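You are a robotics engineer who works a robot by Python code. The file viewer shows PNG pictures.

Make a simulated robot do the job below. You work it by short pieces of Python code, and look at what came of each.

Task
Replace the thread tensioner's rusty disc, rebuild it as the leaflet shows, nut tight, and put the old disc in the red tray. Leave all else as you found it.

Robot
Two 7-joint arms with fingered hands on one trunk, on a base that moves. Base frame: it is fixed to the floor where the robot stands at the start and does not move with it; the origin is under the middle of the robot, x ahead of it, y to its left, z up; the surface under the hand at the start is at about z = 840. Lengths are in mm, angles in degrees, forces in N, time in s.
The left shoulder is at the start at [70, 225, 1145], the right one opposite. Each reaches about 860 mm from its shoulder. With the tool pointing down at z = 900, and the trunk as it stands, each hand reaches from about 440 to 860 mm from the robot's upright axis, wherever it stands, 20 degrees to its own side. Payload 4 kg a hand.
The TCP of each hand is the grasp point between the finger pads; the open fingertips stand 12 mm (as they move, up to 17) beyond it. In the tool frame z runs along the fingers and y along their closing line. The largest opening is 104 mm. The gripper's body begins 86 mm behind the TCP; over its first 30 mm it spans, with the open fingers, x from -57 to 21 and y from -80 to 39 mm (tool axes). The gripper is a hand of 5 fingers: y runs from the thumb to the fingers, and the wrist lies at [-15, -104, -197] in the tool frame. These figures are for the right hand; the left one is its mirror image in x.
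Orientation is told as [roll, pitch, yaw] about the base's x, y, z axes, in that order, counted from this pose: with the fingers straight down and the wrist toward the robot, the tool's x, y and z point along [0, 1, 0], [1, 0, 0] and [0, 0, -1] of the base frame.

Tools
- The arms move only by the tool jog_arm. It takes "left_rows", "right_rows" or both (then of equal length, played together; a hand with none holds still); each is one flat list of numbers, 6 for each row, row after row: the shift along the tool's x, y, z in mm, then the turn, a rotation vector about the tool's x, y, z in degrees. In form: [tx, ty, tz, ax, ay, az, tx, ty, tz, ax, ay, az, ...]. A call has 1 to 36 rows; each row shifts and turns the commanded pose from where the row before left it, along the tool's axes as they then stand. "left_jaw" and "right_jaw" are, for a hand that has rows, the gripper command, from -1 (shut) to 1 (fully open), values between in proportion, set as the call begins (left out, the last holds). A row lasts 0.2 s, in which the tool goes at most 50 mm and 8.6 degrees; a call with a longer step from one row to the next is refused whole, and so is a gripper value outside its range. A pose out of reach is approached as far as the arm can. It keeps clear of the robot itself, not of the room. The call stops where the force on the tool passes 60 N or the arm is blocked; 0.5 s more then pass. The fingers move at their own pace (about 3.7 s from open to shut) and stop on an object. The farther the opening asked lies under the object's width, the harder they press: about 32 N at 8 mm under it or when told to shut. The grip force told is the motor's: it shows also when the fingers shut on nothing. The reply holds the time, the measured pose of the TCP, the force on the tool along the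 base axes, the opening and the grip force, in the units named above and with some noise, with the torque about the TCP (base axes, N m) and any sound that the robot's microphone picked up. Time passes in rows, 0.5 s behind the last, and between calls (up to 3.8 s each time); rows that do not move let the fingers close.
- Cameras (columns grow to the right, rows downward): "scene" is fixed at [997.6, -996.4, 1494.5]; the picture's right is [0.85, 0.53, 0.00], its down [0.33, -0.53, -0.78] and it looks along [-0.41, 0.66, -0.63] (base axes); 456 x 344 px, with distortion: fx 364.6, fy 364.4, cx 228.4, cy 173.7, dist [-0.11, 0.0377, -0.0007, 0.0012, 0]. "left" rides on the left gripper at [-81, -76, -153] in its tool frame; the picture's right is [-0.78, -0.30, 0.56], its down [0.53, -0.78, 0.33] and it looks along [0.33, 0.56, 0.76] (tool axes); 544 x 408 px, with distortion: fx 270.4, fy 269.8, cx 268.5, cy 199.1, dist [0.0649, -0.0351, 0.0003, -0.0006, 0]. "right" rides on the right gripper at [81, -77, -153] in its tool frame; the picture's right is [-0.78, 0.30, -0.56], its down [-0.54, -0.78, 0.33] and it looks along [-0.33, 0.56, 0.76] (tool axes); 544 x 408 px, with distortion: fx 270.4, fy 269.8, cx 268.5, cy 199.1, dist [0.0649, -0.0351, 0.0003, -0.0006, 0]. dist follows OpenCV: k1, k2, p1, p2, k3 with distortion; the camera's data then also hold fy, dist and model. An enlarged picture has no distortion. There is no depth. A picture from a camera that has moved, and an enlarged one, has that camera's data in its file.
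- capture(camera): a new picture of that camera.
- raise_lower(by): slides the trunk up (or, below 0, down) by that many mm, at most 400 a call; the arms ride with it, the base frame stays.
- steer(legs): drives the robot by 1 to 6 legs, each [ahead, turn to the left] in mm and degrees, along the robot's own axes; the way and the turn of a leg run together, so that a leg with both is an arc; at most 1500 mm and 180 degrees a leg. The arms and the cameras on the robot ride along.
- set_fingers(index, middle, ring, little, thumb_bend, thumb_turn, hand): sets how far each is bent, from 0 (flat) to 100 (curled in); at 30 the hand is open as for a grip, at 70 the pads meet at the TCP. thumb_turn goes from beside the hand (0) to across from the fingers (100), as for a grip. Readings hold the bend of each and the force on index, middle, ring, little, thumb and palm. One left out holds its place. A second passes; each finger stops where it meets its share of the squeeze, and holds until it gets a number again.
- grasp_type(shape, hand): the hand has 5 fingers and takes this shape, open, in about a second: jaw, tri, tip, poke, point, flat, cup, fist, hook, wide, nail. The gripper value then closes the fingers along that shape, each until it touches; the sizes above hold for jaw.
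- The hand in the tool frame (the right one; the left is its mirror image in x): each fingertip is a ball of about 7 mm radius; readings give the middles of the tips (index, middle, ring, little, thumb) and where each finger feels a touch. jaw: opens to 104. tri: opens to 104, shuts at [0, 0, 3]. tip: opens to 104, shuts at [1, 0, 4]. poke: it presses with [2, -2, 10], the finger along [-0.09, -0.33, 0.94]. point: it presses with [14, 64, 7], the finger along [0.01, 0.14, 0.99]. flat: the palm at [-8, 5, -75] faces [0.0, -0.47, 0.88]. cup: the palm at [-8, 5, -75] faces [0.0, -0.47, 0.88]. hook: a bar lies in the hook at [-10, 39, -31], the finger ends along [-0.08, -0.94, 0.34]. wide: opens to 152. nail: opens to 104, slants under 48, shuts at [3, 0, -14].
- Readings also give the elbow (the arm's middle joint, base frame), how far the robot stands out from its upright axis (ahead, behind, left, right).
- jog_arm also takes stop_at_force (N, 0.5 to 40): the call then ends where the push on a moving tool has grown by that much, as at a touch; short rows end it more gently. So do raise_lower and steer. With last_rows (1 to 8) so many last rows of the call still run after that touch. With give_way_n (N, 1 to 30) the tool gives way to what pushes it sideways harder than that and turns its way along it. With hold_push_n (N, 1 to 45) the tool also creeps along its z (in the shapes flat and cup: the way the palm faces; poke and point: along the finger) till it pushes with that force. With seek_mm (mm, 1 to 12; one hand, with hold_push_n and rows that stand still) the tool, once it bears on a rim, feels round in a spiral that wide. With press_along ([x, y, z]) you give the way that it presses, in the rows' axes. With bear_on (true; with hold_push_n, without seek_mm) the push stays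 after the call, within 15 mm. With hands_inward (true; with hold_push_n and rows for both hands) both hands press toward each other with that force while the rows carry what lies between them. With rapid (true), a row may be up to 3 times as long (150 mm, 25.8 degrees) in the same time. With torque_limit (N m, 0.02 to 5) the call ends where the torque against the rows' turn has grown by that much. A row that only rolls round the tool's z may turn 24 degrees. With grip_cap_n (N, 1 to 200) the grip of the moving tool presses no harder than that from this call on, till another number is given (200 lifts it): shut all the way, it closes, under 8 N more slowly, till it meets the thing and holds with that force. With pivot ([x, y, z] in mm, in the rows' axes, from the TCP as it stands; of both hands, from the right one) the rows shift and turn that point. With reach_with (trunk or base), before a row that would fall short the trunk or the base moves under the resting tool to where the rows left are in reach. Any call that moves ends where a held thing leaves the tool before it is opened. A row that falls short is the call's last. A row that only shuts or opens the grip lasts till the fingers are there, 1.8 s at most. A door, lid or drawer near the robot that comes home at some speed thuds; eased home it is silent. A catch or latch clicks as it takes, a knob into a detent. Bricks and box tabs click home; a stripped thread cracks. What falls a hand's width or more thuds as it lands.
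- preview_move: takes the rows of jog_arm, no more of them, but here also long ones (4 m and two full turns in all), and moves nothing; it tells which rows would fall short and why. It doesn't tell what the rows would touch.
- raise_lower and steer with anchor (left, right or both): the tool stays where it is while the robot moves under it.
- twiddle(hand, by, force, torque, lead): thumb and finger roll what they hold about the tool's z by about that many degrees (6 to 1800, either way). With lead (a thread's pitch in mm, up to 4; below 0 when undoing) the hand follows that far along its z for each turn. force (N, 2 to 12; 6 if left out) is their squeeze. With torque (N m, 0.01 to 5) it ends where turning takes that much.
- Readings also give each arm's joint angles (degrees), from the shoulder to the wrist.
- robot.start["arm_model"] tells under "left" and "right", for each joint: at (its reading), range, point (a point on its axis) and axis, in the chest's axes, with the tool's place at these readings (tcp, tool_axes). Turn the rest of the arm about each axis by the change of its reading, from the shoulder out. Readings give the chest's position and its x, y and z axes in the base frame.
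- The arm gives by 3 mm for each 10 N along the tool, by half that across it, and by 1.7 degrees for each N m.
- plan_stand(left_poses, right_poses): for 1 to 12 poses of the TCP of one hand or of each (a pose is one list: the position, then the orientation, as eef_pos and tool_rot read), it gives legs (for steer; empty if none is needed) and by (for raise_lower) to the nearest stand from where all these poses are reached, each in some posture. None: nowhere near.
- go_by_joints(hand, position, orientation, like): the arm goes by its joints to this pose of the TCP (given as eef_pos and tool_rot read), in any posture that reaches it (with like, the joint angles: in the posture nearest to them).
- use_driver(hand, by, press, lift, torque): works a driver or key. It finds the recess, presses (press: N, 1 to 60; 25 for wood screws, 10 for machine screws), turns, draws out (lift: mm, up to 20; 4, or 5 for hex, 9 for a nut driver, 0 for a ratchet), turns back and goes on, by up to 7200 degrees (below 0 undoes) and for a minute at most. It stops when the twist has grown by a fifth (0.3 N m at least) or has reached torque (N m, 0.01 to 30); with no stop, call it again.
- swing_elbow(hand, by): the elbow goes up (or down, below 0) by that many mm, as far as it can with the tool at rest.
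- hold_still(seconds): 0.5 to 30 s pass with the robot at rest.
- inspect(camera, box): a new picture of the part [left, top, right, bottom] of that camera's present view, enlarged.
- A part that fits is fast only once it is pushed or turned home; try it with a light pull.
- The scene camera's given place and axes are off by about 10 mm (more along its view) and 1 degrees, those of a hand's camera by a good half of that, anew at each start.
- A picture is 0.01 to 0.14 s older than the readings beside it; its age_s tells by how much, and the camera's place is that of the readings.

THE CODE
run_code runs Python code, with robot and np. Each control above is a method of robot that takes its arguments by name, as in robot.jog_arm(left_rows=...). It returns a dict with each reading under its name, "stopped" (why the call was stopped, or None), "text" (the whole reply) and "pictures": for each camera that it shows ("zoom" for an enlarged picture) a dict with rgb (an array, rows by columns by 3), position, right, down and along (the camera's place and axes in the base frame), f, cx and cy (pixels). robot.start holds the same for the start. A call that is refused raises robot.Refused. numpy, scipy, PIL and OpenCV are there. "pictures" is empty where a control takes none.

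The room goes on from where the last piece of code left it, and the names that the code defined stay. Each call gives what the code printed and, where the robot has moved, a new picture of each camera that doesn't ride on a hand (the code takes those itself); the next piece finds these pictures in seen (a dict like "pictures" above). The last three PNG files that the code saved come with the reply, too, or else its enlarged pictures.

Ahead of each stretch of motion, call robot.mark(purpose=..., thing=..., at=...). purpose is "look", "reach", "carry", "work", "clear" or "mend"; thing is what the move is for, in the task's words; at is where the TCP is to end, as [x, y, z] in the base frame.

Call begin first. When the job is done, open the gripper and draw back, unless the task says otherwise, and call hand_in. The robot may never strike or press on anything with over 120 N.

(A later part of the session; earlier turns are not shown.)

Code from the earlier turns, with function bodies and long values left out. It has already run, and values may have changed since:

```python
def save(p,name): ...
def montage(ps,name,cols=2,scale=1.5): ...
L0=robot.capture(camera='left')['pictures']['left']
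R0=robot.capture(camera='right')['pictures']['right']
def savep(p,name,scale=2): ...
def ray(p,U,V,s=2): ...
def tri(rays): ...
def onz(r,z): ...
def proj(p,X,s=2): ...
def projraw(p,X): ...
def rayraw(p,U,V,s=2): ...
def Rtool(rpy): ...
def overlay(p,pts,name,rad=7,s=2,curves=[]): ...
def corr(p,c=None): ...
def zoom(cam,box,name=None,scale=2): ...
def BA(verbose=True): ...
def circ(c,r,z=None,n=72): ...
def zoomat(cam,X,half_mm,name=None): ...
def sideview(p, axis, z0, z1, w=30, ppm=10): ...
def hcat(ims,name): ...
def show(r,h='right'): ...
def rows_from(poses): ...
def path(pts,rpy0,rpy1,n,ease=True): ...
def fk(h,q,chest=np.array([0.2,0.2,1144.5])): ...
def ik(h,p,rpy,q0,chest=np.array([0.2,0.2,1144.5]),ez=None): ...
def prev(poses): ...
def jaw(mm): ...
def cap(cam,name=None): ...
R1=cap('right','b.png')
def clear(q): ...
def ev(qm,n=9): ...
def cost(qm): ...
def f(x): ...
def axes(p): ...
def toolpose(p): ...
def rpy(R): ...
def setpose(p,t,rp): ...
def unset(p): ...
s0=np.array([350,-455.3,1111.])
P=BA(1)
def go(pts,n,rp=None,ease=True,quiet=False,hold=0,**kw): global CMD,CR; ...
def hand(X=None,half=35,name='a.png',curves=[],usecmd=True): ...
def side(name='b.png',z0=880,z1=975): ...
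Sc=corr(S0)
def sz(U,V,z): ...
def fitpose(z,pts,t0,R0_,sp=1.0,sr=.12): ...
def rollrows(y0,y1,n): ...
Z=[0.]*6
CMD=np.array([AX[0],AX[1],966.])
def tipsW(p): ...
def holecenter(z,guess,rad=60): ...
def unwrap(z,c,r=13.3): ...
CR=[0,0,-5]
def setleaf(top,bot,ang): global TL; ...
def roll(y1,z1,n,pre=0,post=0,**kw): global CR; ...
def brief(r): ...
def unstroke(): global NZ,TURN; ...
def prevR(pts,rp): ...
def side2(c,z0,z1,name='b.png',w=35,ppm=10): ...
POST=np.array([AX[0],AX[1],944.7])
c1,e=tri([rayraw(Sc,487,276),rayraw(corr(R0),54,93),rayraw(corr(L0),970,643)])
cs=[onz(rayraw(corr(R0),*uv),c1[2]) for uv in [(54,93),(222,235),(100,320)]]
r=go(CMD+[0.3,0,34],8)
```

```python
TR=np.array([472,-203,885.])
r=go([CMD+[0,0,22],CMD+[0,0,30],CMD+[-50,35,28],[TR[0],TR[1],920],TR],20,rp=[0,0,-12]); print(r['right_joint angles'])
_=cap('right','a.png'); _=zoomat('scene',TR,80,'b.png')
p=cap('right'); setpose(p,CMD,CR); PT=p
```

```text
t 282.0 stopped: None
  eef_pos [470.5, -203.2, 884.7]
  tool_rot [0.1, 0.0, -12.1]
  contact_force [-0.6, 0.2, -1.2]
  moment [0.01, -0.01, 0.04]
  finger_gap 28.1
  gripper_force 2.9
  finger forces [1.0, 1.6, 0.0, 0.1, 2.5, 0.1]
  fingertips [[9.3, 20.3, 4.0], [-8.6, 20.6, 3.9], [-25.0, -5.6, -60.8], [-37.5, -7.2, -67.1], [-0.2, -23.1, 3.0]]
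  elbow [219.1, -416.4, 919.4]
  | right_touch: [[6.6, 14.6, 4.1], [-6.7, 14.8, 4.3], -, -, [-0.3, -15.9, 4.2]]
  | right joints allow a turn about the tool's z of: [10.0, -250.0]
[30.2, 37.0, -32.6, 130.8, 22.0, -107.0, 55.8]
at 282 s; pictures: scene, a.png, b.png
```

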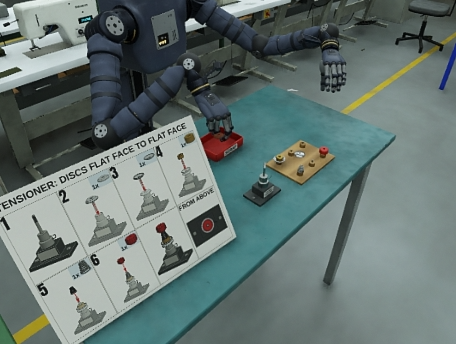

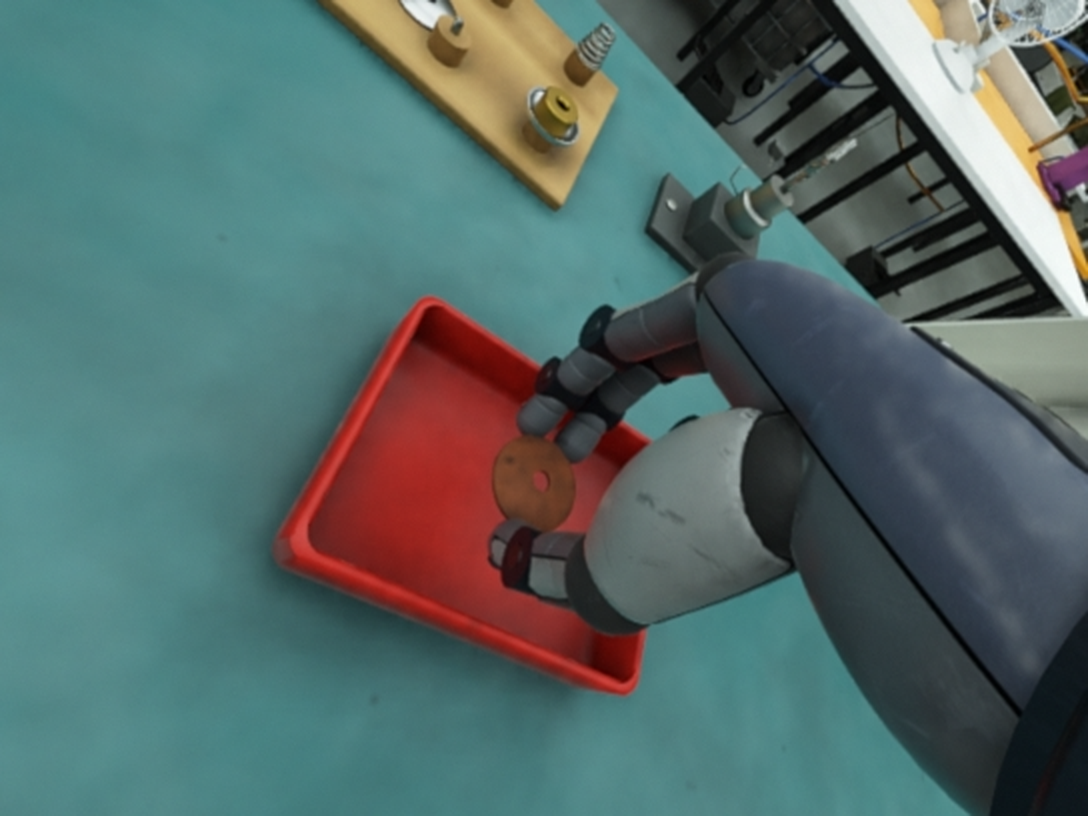

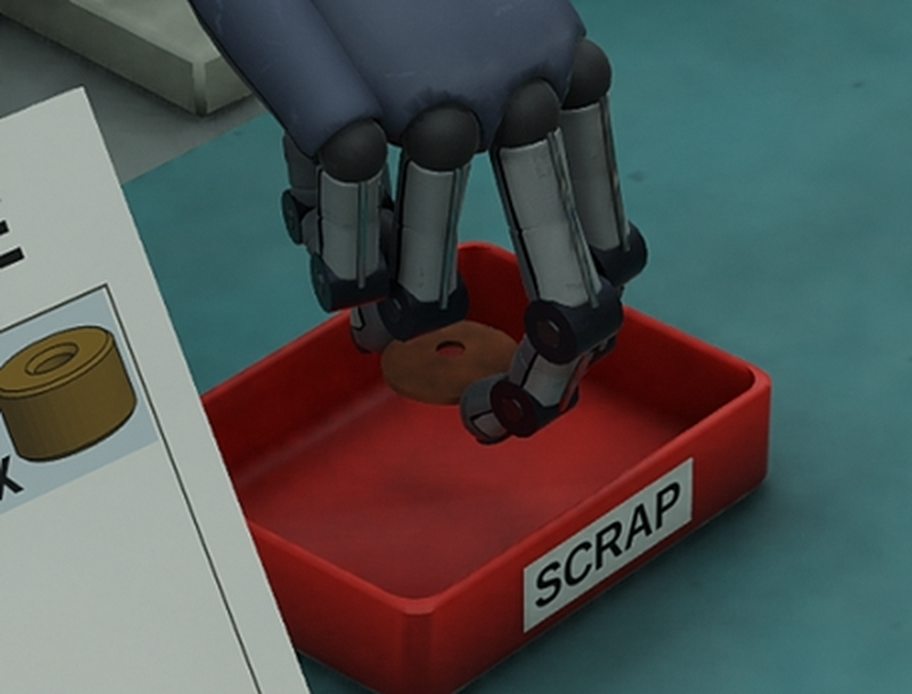

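```python
r=go([472,-203,858],6,quiet=True,stop_at_force=2); brief(r); assert not r['stopped']
robot.mark(purpose='clear',thing='old disc',at=[472,-203,900])
r=robot.jog_arm(right_rows=Z,right_jaw=jaw(38)); brief(r)
D=P['disc']
robot.mark(purpose='reach',thing='new disc',at=[707,-118,858])
r=go([CMD+[0,0,50],[540,-180,925],[D[0]-10,D[1]-3,925],[D[0],D[1],900]],14,rp=[0,0,-25],quiet=True); brief(r)
r=robot.grasp_type(shape='nail',hand='right'); show(r); print(r['right_joint angles'])
_=zoomat('scene',[471,-208,850],60,'b.png')
z13=hand(X=CMD-[0,0,15],half=70,curves=[circ(D,3.4),circ(D,16.6,849.8)]); _=side2(D,835,935,'c.png',w=70,ppm=5)
```

```text
283.6 None [471.2, -203.6, 859.0] [0.1, 0.0, -12.1] F [0.7, -0.1, 0.5] None M [0.0, -0.02, -0.04] gap 28.1 [1.1, 1.5, 0.0, 0.0, 2.5, 0.1] []
284.9 None [471.2, -203.4, 859.0] [0.1, -0.1, -12.1] F [0.0, 0.7, 0.1] [0.12, -0.28, -0.08] M [-0.02, 0.02, -0.02] gap 37.0 [0.0, 0.3, 0.0, 0.0, 0.1, 0.0] []
288.2 None [705.5, -117.8, 901.0] [0.1, 0.3, -24.8] F [-0.1, 0.1, 0.5] None M [-0.03, 0.04, 0.03] gap 37.3 [0.0, 0.0, 0.0, 0.0, 0.1, 0.1] []
t 289.1 stopped: None
  eef_pos [705.6, -117.6, 901.3]
  tool_rot [0.2, 0.2, -24.8]
  contact_force [-0.4, -0.1, 0.0]
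  moment [-0.04, 0.04, -0.05]
  finger_gap 102.0
  gripper_force 0.2
  finger forces [0.0, 0.0, 0.0, 0.0, 0.0, 0.0]
  fingertips [[0.7, 56.9, 2.9], [-9.1, -3.8, -44.1], [-23.7, -7.0, -54.2], [-36.6, -8.4, -62.3], [-0.2, -59.4, 1.7]]
  elbow [361.7, -258.0, 998.4]
[61.1, 7.8, -42.7, 67.5, 11.6, -92.0, 55.6]
cam-derived TCP - CMD [-1.74 -0.34  0.49] [  0.05   0.18 -24.59]
at 289 s; pictures: scene, b.png, a.png, c.png
```

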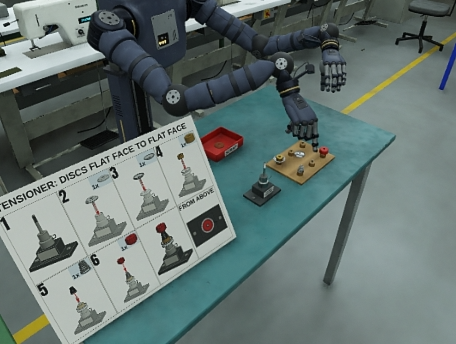

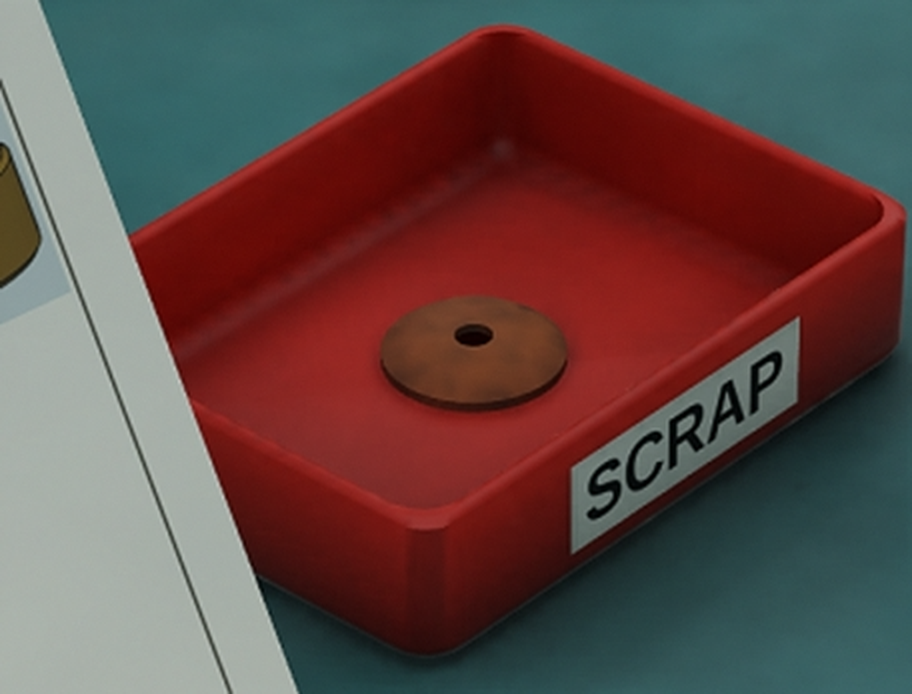

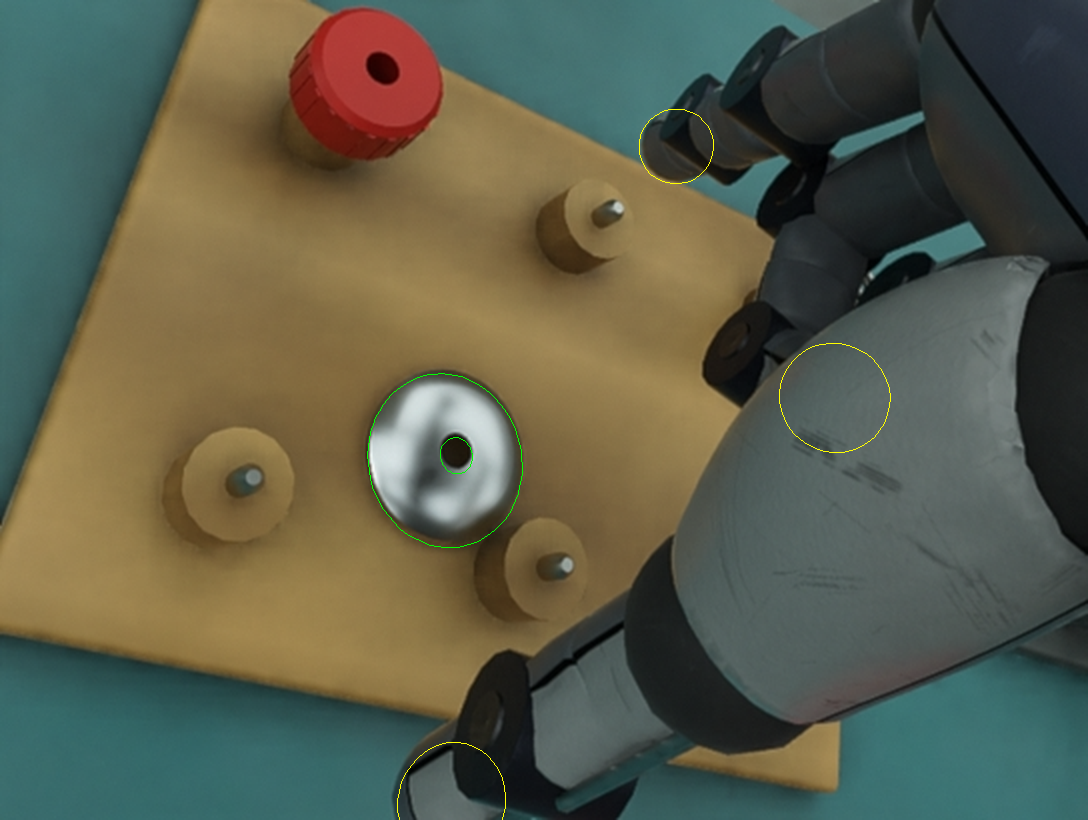

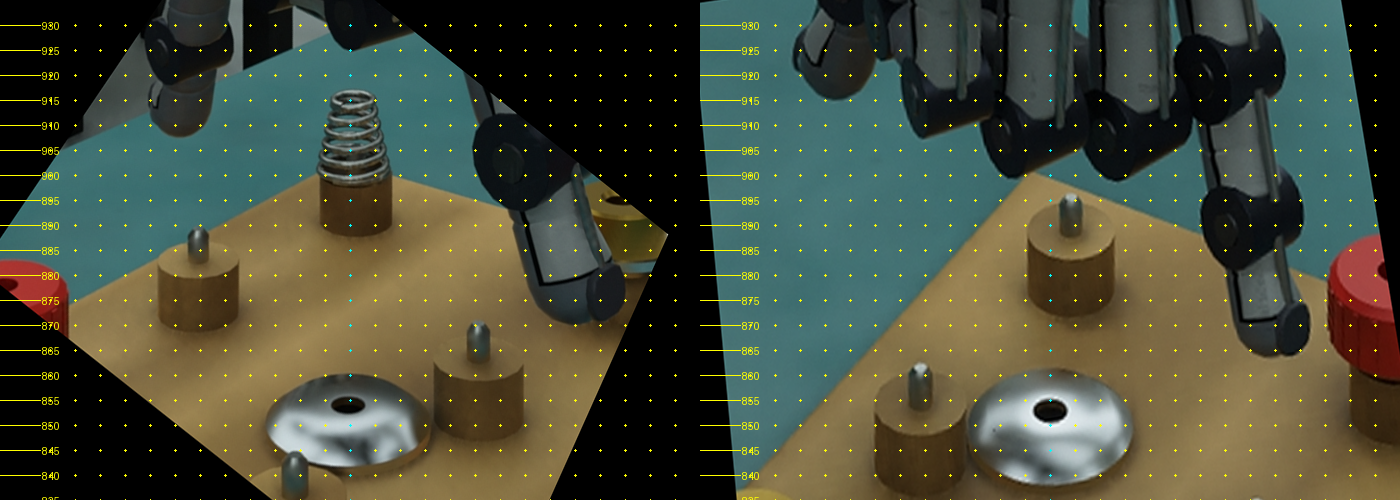

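```python
r=go([D[0],D[1],882],10,right_jaw=jaw(44),hold=1); print(r['right_bend'])
z13=hand(X=CMD-[0,0,12],half=45,curves=[circ(D,3.4),circ(D,16.6,849.8)]); _=side2(D,835,915,'b.png')
```

```text
t 292.4 stopped: None
  eef_pos [706.8, -117.2, 882.0]
  tool_rot [0.2, 0.2, -24.8]
  contact_force [-1.2, -0.8, 0.8]
  moment [0.03, 0.01, 0.01]
  finger_gap 44.5
  gripper_force 0.1
  finger forces [0.0, 0.0, 0.1, 0.0, 0.1, 0.0]
  fingertips [[1.0, 29.1, -13.7], [-9.2, -3.2, -46.8], [-25.9, -6.7, -54.7], [-37.2, -8.8, -61.7], [2.8, -29.8, -14.6]]
  elbow [358.1, -257.5, 991.4]
  | right joints allow a turn about the tool's z of: [50.0, -100.0]
[62.0, 93.0, 95.0, 96.0, 40.0, 100.0]
cam-derived TCP - CMD [-1.82  0.14 -0.66] [  0.08   0.18 -24.74]
at 292 s; pictures: scene, a.png, b.png
```

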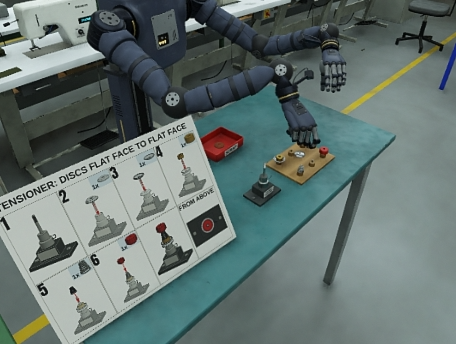

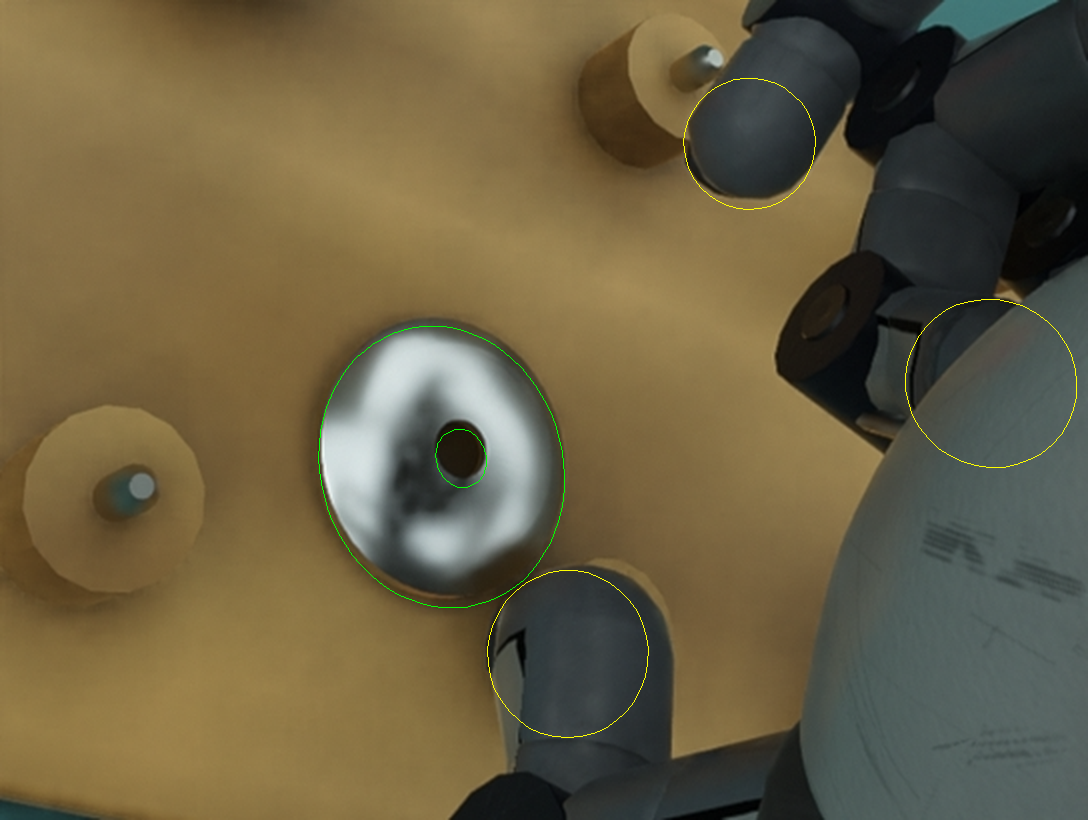

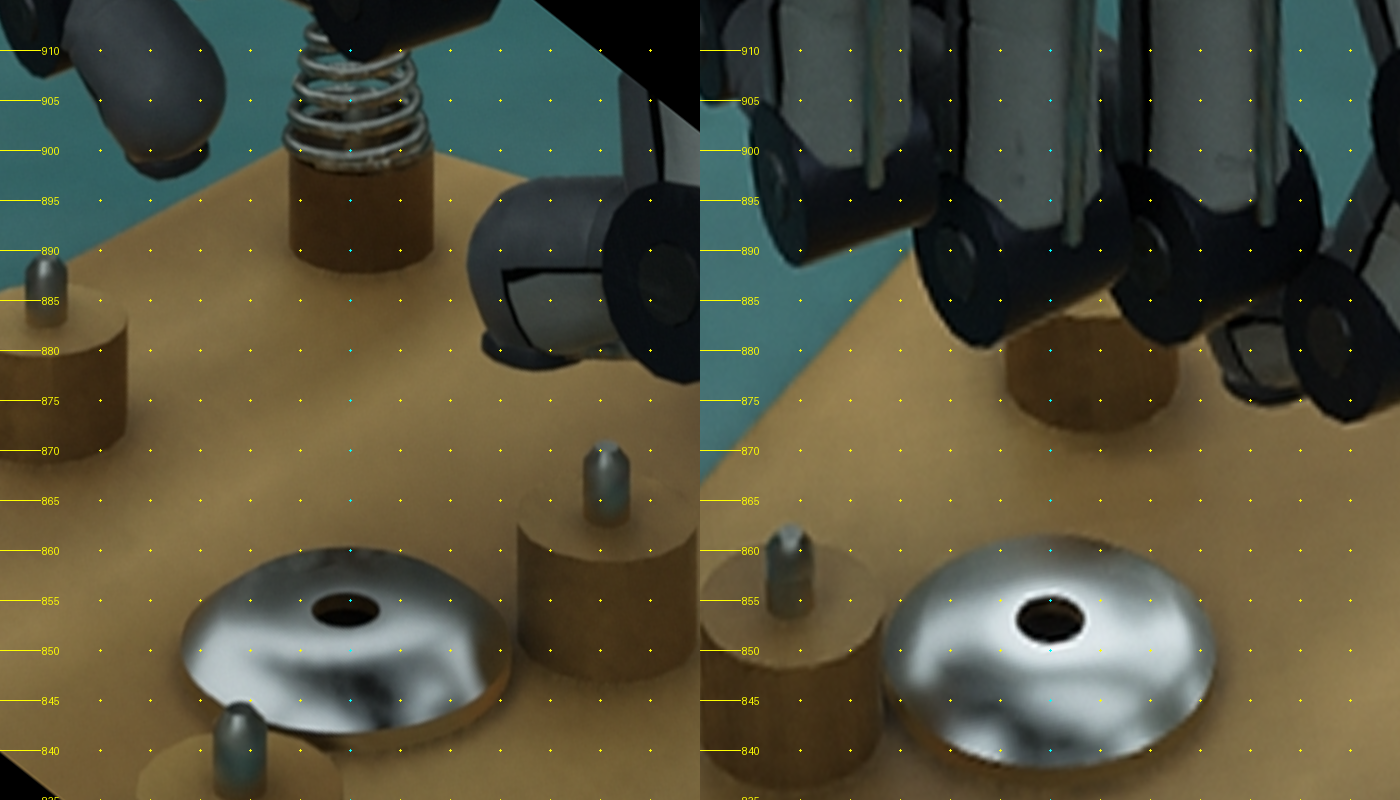

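```python
za=zoomat('right',CMD+[0,0,15],60,'a.png'); setpose(za,CMD,CR)
zb=zoomat('scene',CMD+[10,0,10],50,'b.png'); zc=zoomat('left',CMD+[0,0,10],60,'c.png')
```

```text
at 292 s; pictures: a.png, b.png, c.png
```

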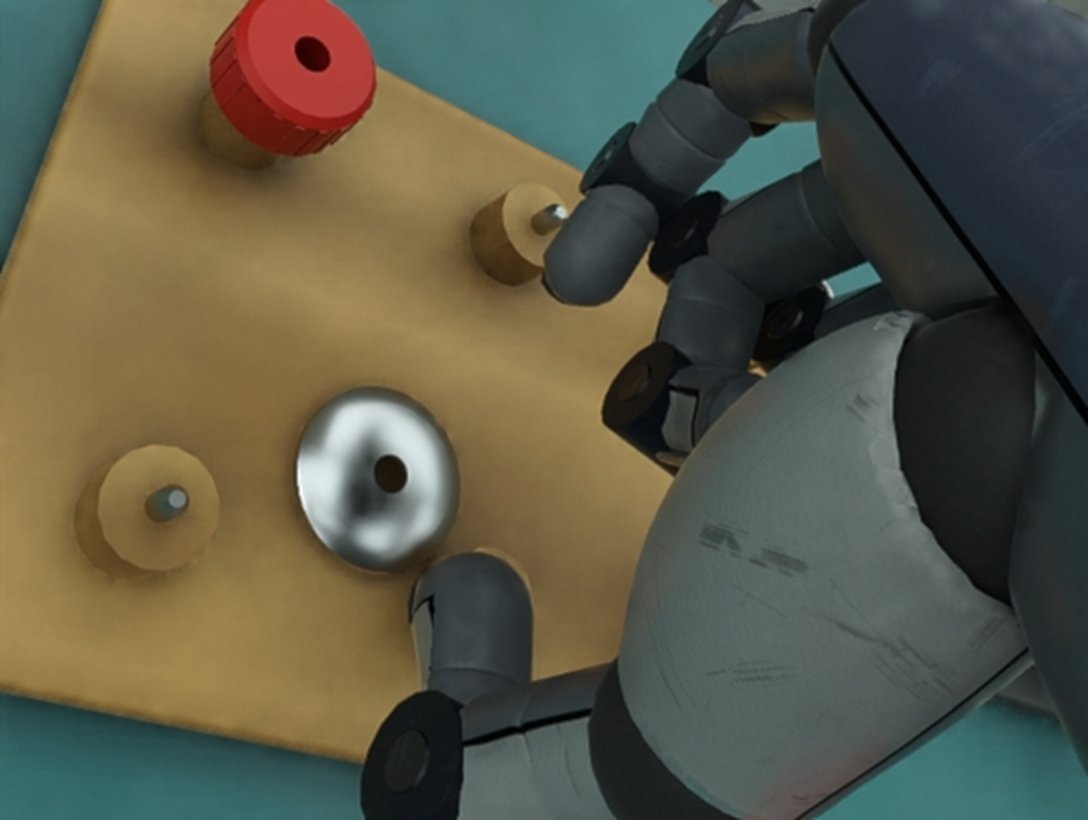

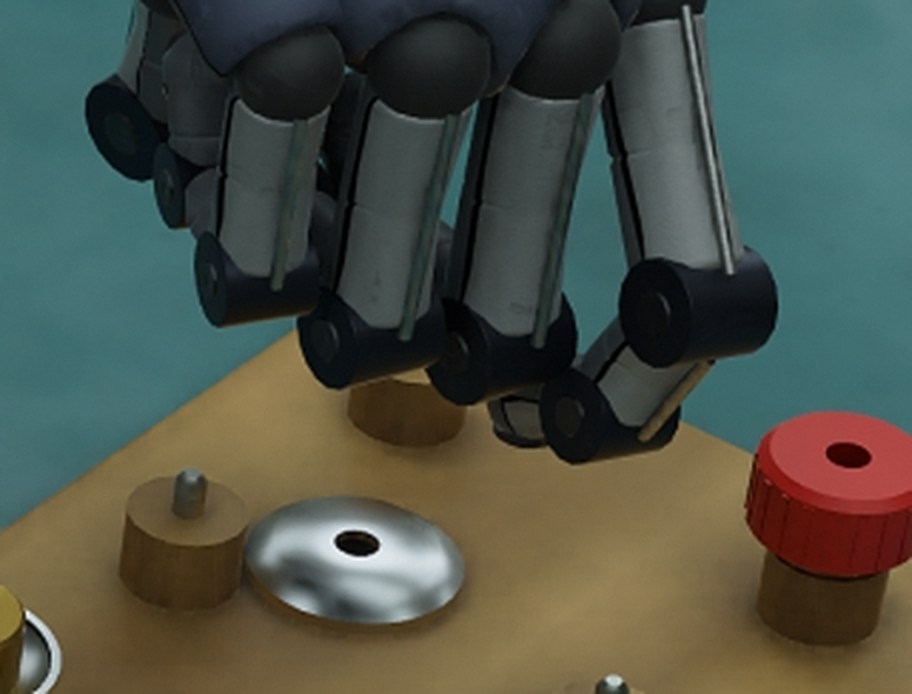

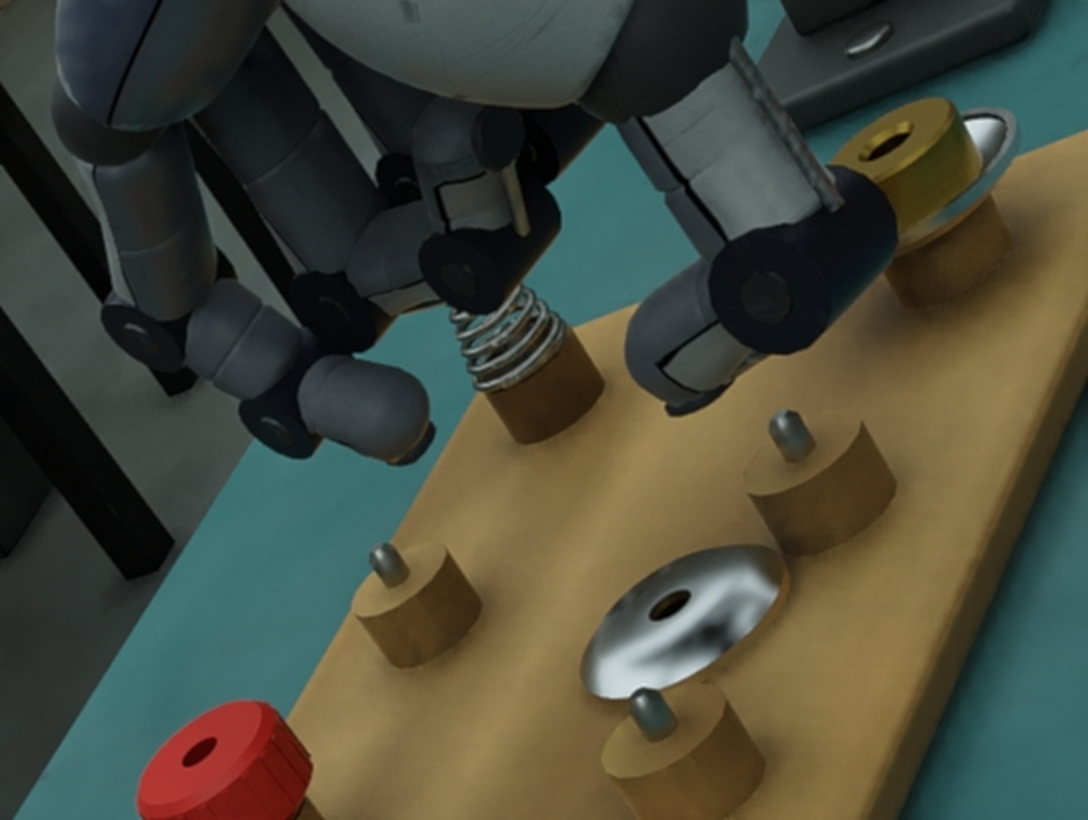

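```python
Rt=Rtool(CR)
dl=np.array([670,605])-proj(corr(zc),D); da=np.array([390,473])-proj(corr(za),D); print(dl,da)
for n,a,c in [('iDIP',(608,157),(273,425)),('iPIP',(704,42),(138,333)),('mDIP',(634,381),(455,277)),('mPIP',(677,230),(330,308)),('tIP',(407,761),(766,297))]:
    X,e=tri([ray(corr(za),*a),ray(corr(zc),*(np.array(c)-dl))]); print(n,Rt.T@(X-CMD),np.round(e,1))
def onx(r,x):
    o=Rt.T@(r[0]-CMD); d=Rt.T@r[1]; return o+d*(x-o[0])/d[0]
for n,b,x in [('iDIP',(568,416),-6),('iPIP',(650,311),-5),('mPIP',(454,353),-18),('rPIP',(323,340),-35),('lPIP',(211,282),-49)]: print(n,onx(ray(corr(zb),*b),x))
print('disc by hand cam',onz(ray(corr(za),390,473),D[2])-D)
for y in (-20,-25,-30,-35,-40):
    R_=Rtool([0,0,y]); print(y,{k:(R_.T@(P[k]-D))[:2].round(1)+[2,0] for k in ('pNM','pFM','pNL','pNR')})
```

```text
[-5.21 -2.14] [-1.31 -6.97]
iDIP [  7.64  44.1  -21.47] [0.2 0.2]
iPIP [ 12.36  51.14 -45.57] [0.4 0.4]
mDIP [ -1.33   3.04 -32.52] [0.4 0.4]
mPIP [ -1.07  29.17 -33.24] [0.6 0.6]
tIP [  7.72 -51.66 -23.19] [0.6 0.6]
iDIP [ -6.    41.69 -20.72]
iPIP [ -5.    52.24 -44.35]
mPIP [-18.    29.18 -28.98]
rPIP [-35.    19.66 -32.12]
lPIP [-49.     9.86 -41.67]
disc by hand cam [1.19 0.24 0.  ]
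-20 {'pNM': array([-19.9, -15.8]), 'pFM': array([-9.9, 58.7]), 'pNL': array([ 39.6, -23.9]), 'pNR': array([-79.4,  -7.6])}
-25 {'pNM': array([-21.2, -13.8]), 'pFM': array([-4.7, 59.5]), 'pNL': array([ 37.4, -27.1]), 'pNR': array([-79.7,  -0.5])}
-30 {'pNM': array([-22.4, -11.8]), 'pFM': array([ 0.5, 59.9]), 'pNL': array([ 34.9, -30. ]), 'pNR': array([-79.5,   6.6])}
-35 {'pNM': array([-23.3,  -9.6]), 'pFM': array([ 5.7, 59.8]), 'pNL': array([ 32.1, -32.8]), 'pNR': array([-78.6,  13.7])}
-40 {'pNM': array([-24. ,  -7.3]), 'pFM': array([10.9, 59.2]), 'pNL': array([ 29.2, -35.3]), 'pNR': array([-77.1,  20.7])}
at 292 s; pictures: none, as the robot has not moved
```

```python
for n,a,c in [('itip',(588,262),(382,413)),('ttip',(470,610),(681,347))]:
    X,e=tri([ray(corr(za),*a),ray(corr(zc),*(np.array(c)-dl))]); print(n,Rt.T@(X-CMD),np.round(e,1))
T=CMD+Rt@[-1.2,0.3,0]
r=go([[T[0],T[1],876],[T[0],T[1],864]],4,right_jaw=jaw(41),quiet=True); brief(r); print(r['right_fingertips'])
r=go([T[0],T[1],848],5,stop_at_force=2)
z13=hand(X=D,half=35,curves=[circ(D,3.4),circ(D,16.6,849.8)]); _=side2(D,830,890,'b.png')
```

```text
itip [  1.38  29.2  -15.27] [0.4 0.4]
ttip [  1.9  -29.76 -15.4 ] [0.4 0.4]
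293.5 None [705.0, -118.7, 864.4] [0.2, 0.2, -24.8] F [0.6, 0.0, 0.4] None M [0.0, -0.04, 0.02] gap 41.9 [0.1, 0.0, 0.0, 0.1, 0.1, 0.1] []
[[1.0, 27.9, -13.8], [-9.2, -3.2, -46.8], [-25.9, -6.7, -54.7], [-35.1, -7.8, -61.5], [0.5, -29.0, -14.6]]
t 294.9 stopped: None
  eef_pos [705.4, -118.7, 848.8]
  tool_rot [0.1, 0.2, -24.8]
  contact_force [-0.2, 0.1, -0.3]
  moment [-0.02, 0.01, 0.02]
  finger_gap 41.9
  gripper_force 0.1
  finger forces [0.0, 0.0, 0.1, 0.0, 0.0, 0.0]
  fingertips [[1.0, 27.9, -13.8], [-9.2, -3.2, -46.8], [-25.9, -6.7, -54.7], [-35.1, -7.8, -61.5], [0.5, -29.0, -14.6]]
  elbow [351.5, -259.0, 972.1]
  | right joints allow a turn about the tool's z of: [50.0, -100.0]
cam-derived TCP - CMD [-0.9  -0.38  0.13] [  0.01   0.19 -24.7 ]
at 295 s; pictures: scene, a.png, b.png
```

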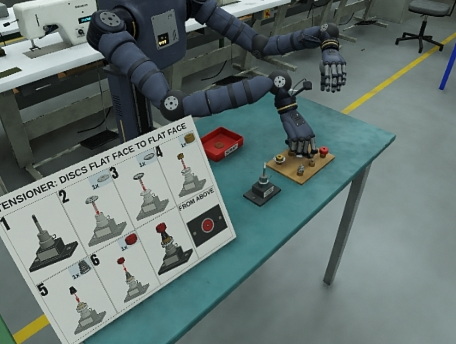

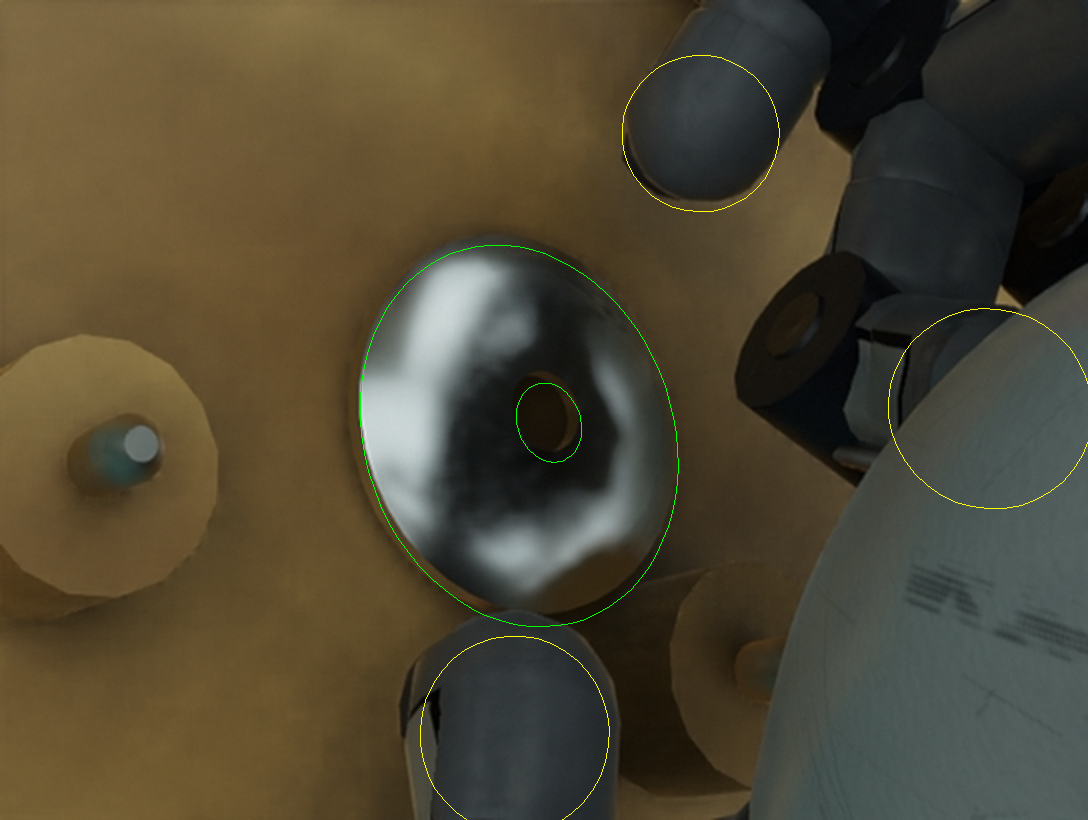

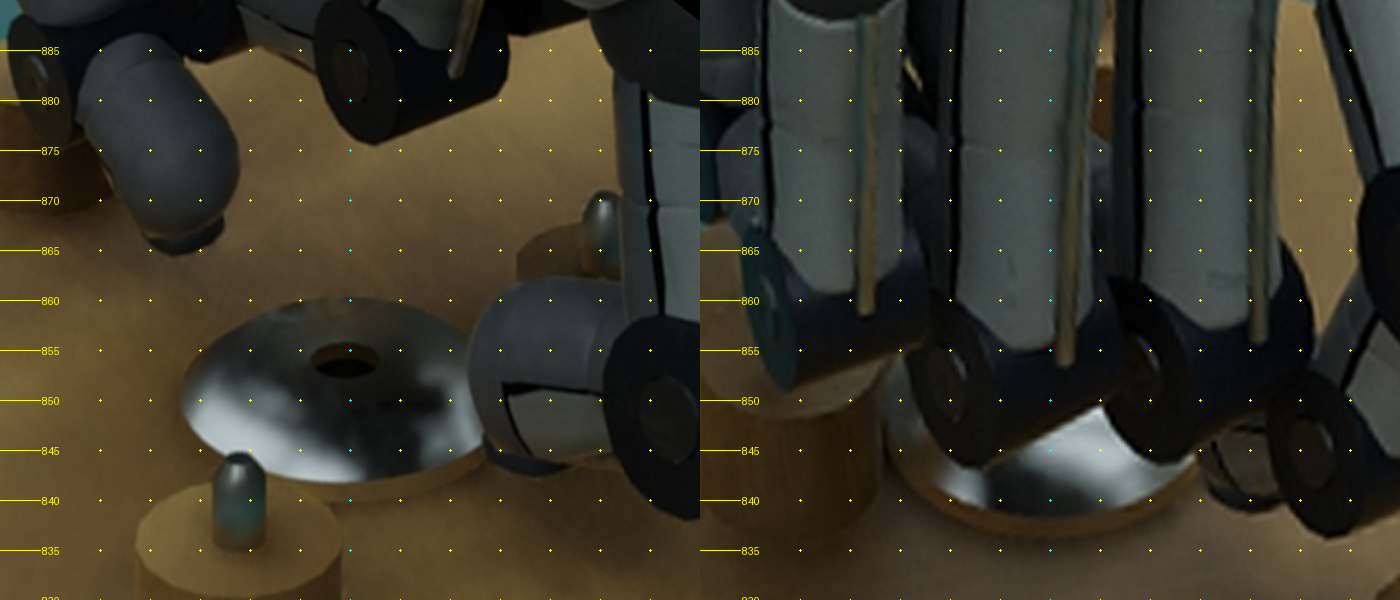

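```python
Rt=Rtool(CR); dc=Rt.T@(onz(ray(corr(z13),546,412),D[2])-CMD); print(dc)
sh=np.array([dc[0]-1.5,dc[1]+0.3,4.]); print(sh)
r=robot.jog_arm(right_rows=list(map(float,np.r_[sh/2,0,0,0,sh/2,0,0,0]))+Z*4,hold_push_n=3); show(r); CMD=CMD+Rt@sh
CMD[2]=r['right_eef_pos'][2]-0.5
z13=hand(X=D,half=35,curves=[circ(D,3.4),circ(D,16.6,849.8)]); _=side2(D,830,890,'b.png')
```

```text
[ 1.83  0.36 -5.18]
[0.33 0.66 4.  ]
t 296.5 stopped: None
  eef_pos [705.6, -117.9, 841.0]
  tool_rot [0.3, -0.1, -24.7]
  contact_force [0.1, -0.1, 4.2]
  moment [0.01, -0.04, -0.02]
  finger_gap 41.7
  gripper_force 0.0
  finger forces [3.8, 0.1, 0.0, 0.1, 0.0, 0.0]
  fingertips [[1.0, 27.9, -13.8], [-9.2, -3.2, -46.8], [-25.9, -6.7, -54.7], [-35.1, -7.8, -61.5], [0.5, -29.0, -14.6]]
  elbow [350.4, -255.5, 969.1]
  | right_mean force: [0.41, -0.5, 1.93]
  | right_touch: [[5.1, 23.7, -7.8], -, -, -, -]
  | right joints allow a turn about the tool's z of: [50.0, -100.0]
cam-derived TCP - CMD [-1.84  0.59 -0.21] [  0.2   -0.06 -24.66]
at 297 s; pictures: scene, a.png, b.png
```

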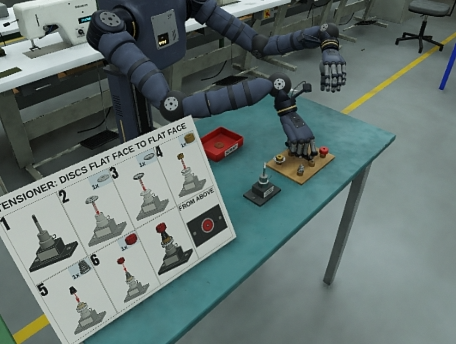

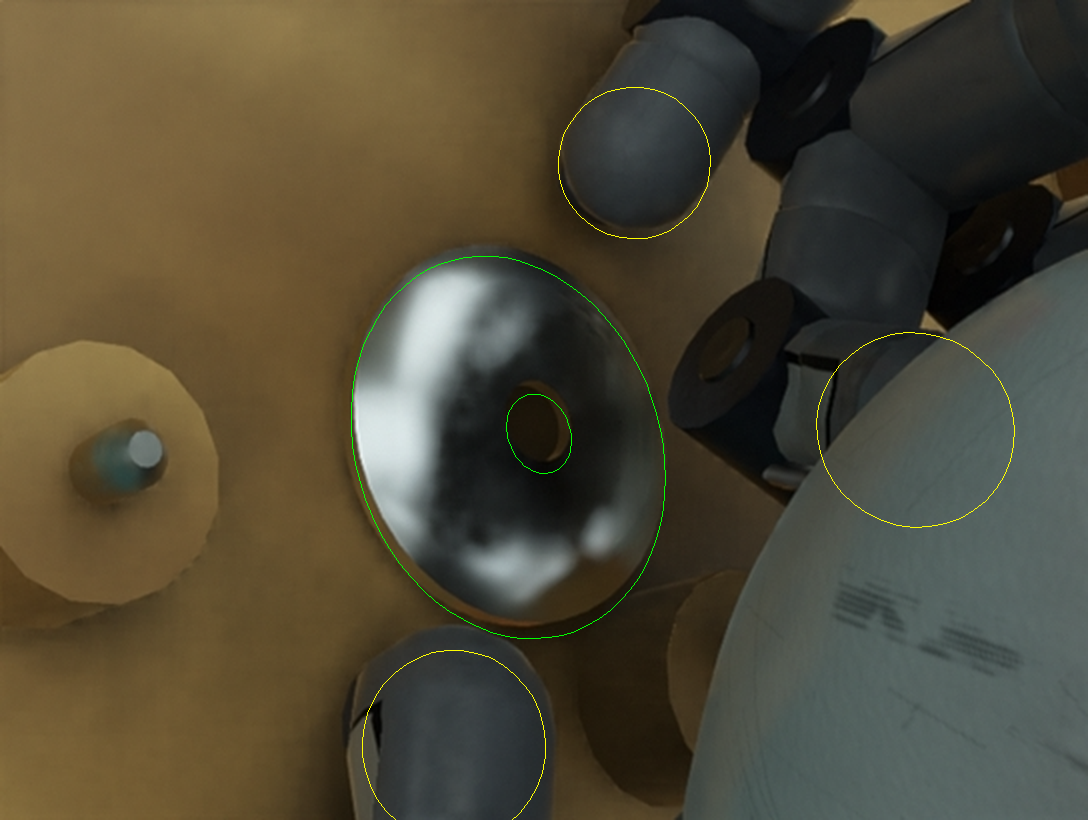

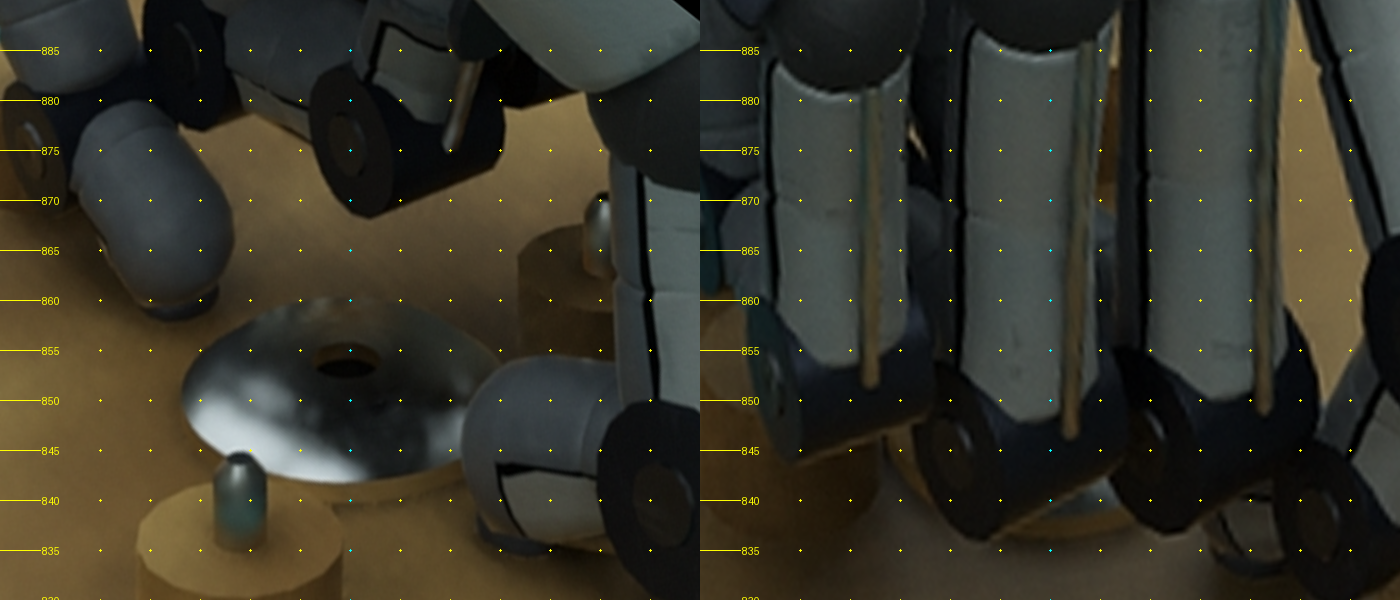

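```python
r=robot.jog_arm(right_rows=Z*3,right_jaw=-1,grip_cap_n=5,hold_push_n=3); show(r)
z13=hand(X=D,half=35,curves=[circ(D,3.4),circ(D,16.6,849.8)]); _=side2(D,830,890,'b.png')
```

```text
t 298.3 stopped: None
  eef_pos [705.3, -117.9, 841.2]
  tool_rot [0.3, 0.1, -24.8]
  contact_force [-1.0, -0.3, 4.0]
  moment [0.02, 0.01, -0.01]
  finger_gap 26.4
  gripper_force 4.7
  finger forces [7.6, 0.0, 0.0, 0.0, 6.1, 0.0]
  fingertips [[1.7, 20.1, -14.3], [-9.4, -3.4, -54.1], [-25.1, -7.3, -61.7], [-36.0, -8.3, -67.0], [1.6, -23.1, -13.0]]
  elbow [351.4, -256.7, 970.0]
  | right_mean force: [-0.29, -0.53, 3.43]
  | right_touch: [[2.4, 16.2, -7.4], -, -, -, [0.3, -18.3, -7.5]]
  | right joints allow a turn about the tool's z of: [50.0, -100.0]
cam-derived TCP - CMD [-3.38  0.76  0.64] [  0.14   0.04 -24.67]
at 298 s; pictures: scene, a.png, b.png
```

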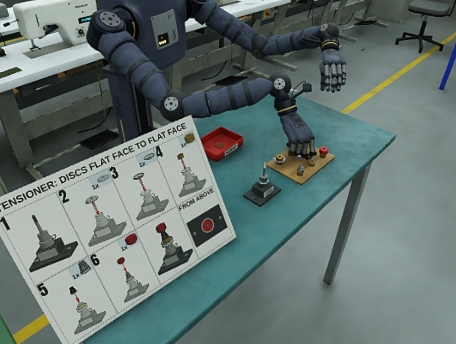

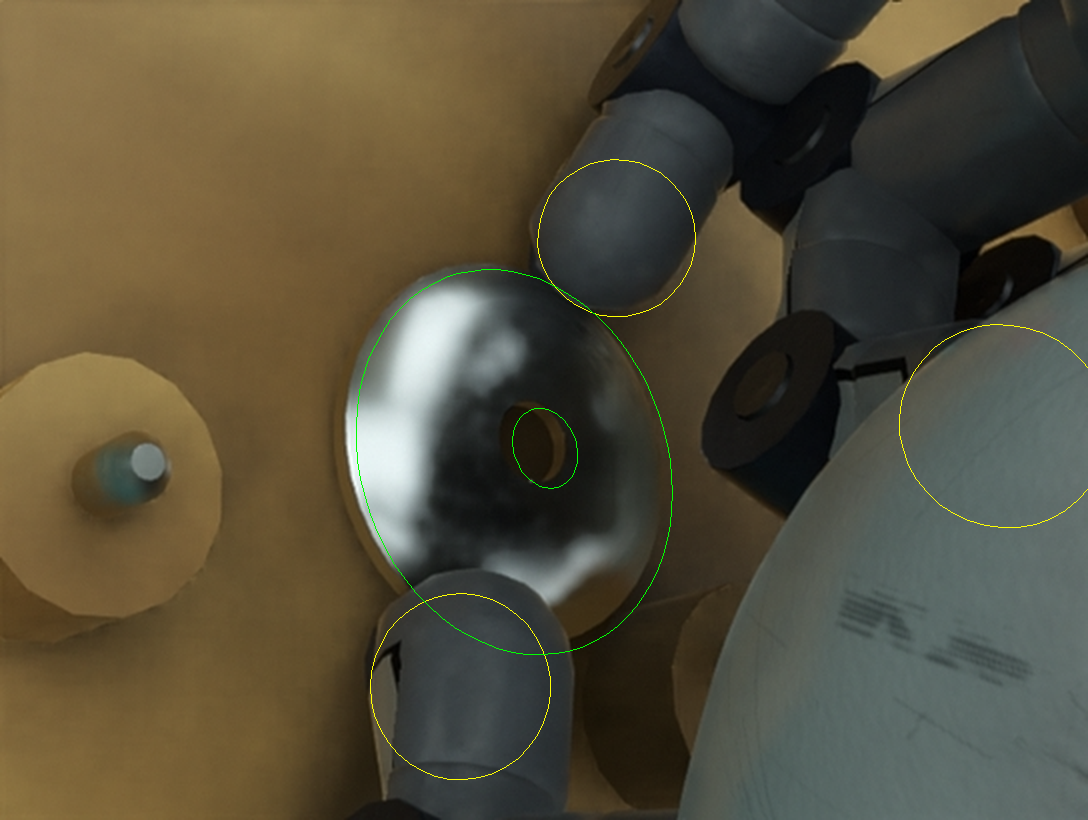

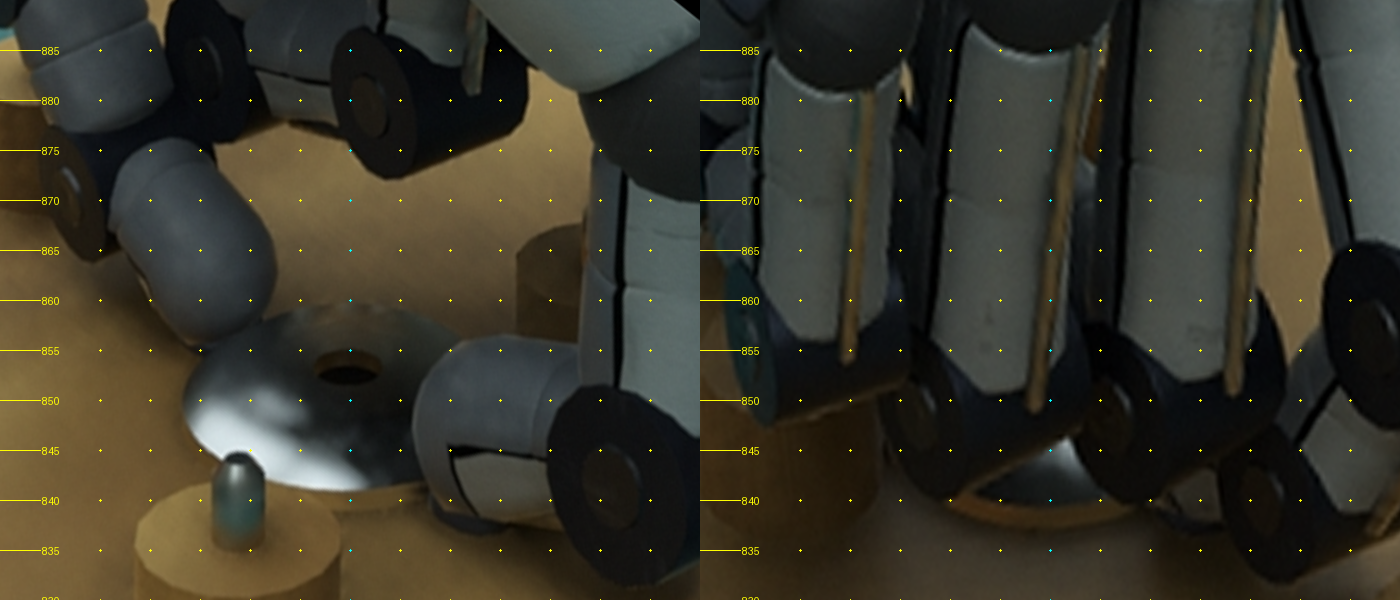

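```python
robot.mark(purpose='carry',thing='new disc',at=[687,-330,920])
r=go(CMD+[0,0,8],2,ease=False)
z14=hand(X=CMD+[0,0,10],half=35,curves=[circ(D,3.4,D[2]+7),circ(D,16.6,856.8)]); _=side2(D,830,890,'b.png')
```

```text
t 299.2 stopped: None
  eef_pos [706.6, -118.3, 846.8]
  tool_rot [0.2, 0.2, -24.7]
  contact_force [0.2, -0.7, -0.4]
  moment [0.06, 0.0, -0.01]
  finger_gap 26.5
  gripper_force 3.3
  finger forces [4.0, 0.0, 0.0, 0.0, 3.9, 0.0]
  fingertips [[1.6, 19.8, -13.1], [-8.9, -4.4, -54.6], [-25.2, -5.6, -61.6], [-37.2, -6.4, -67.6], [1.8, -23.3, -14.6]]
  elbow [351.7, -257.4, 972.5]
  | right_touch: [[0.5, 14.8, -7.9], -, -, -, [0.7, -17.7, -7.1]]
  | right joints allow a turn about the tool's z of: [50.0, -100.0]
cam-derived TCP - CMD [-1.98  0.42 -0.91] [ -0.     0.23 -24.67]
at 299 s; pictures: scene, a.png, b.png
```

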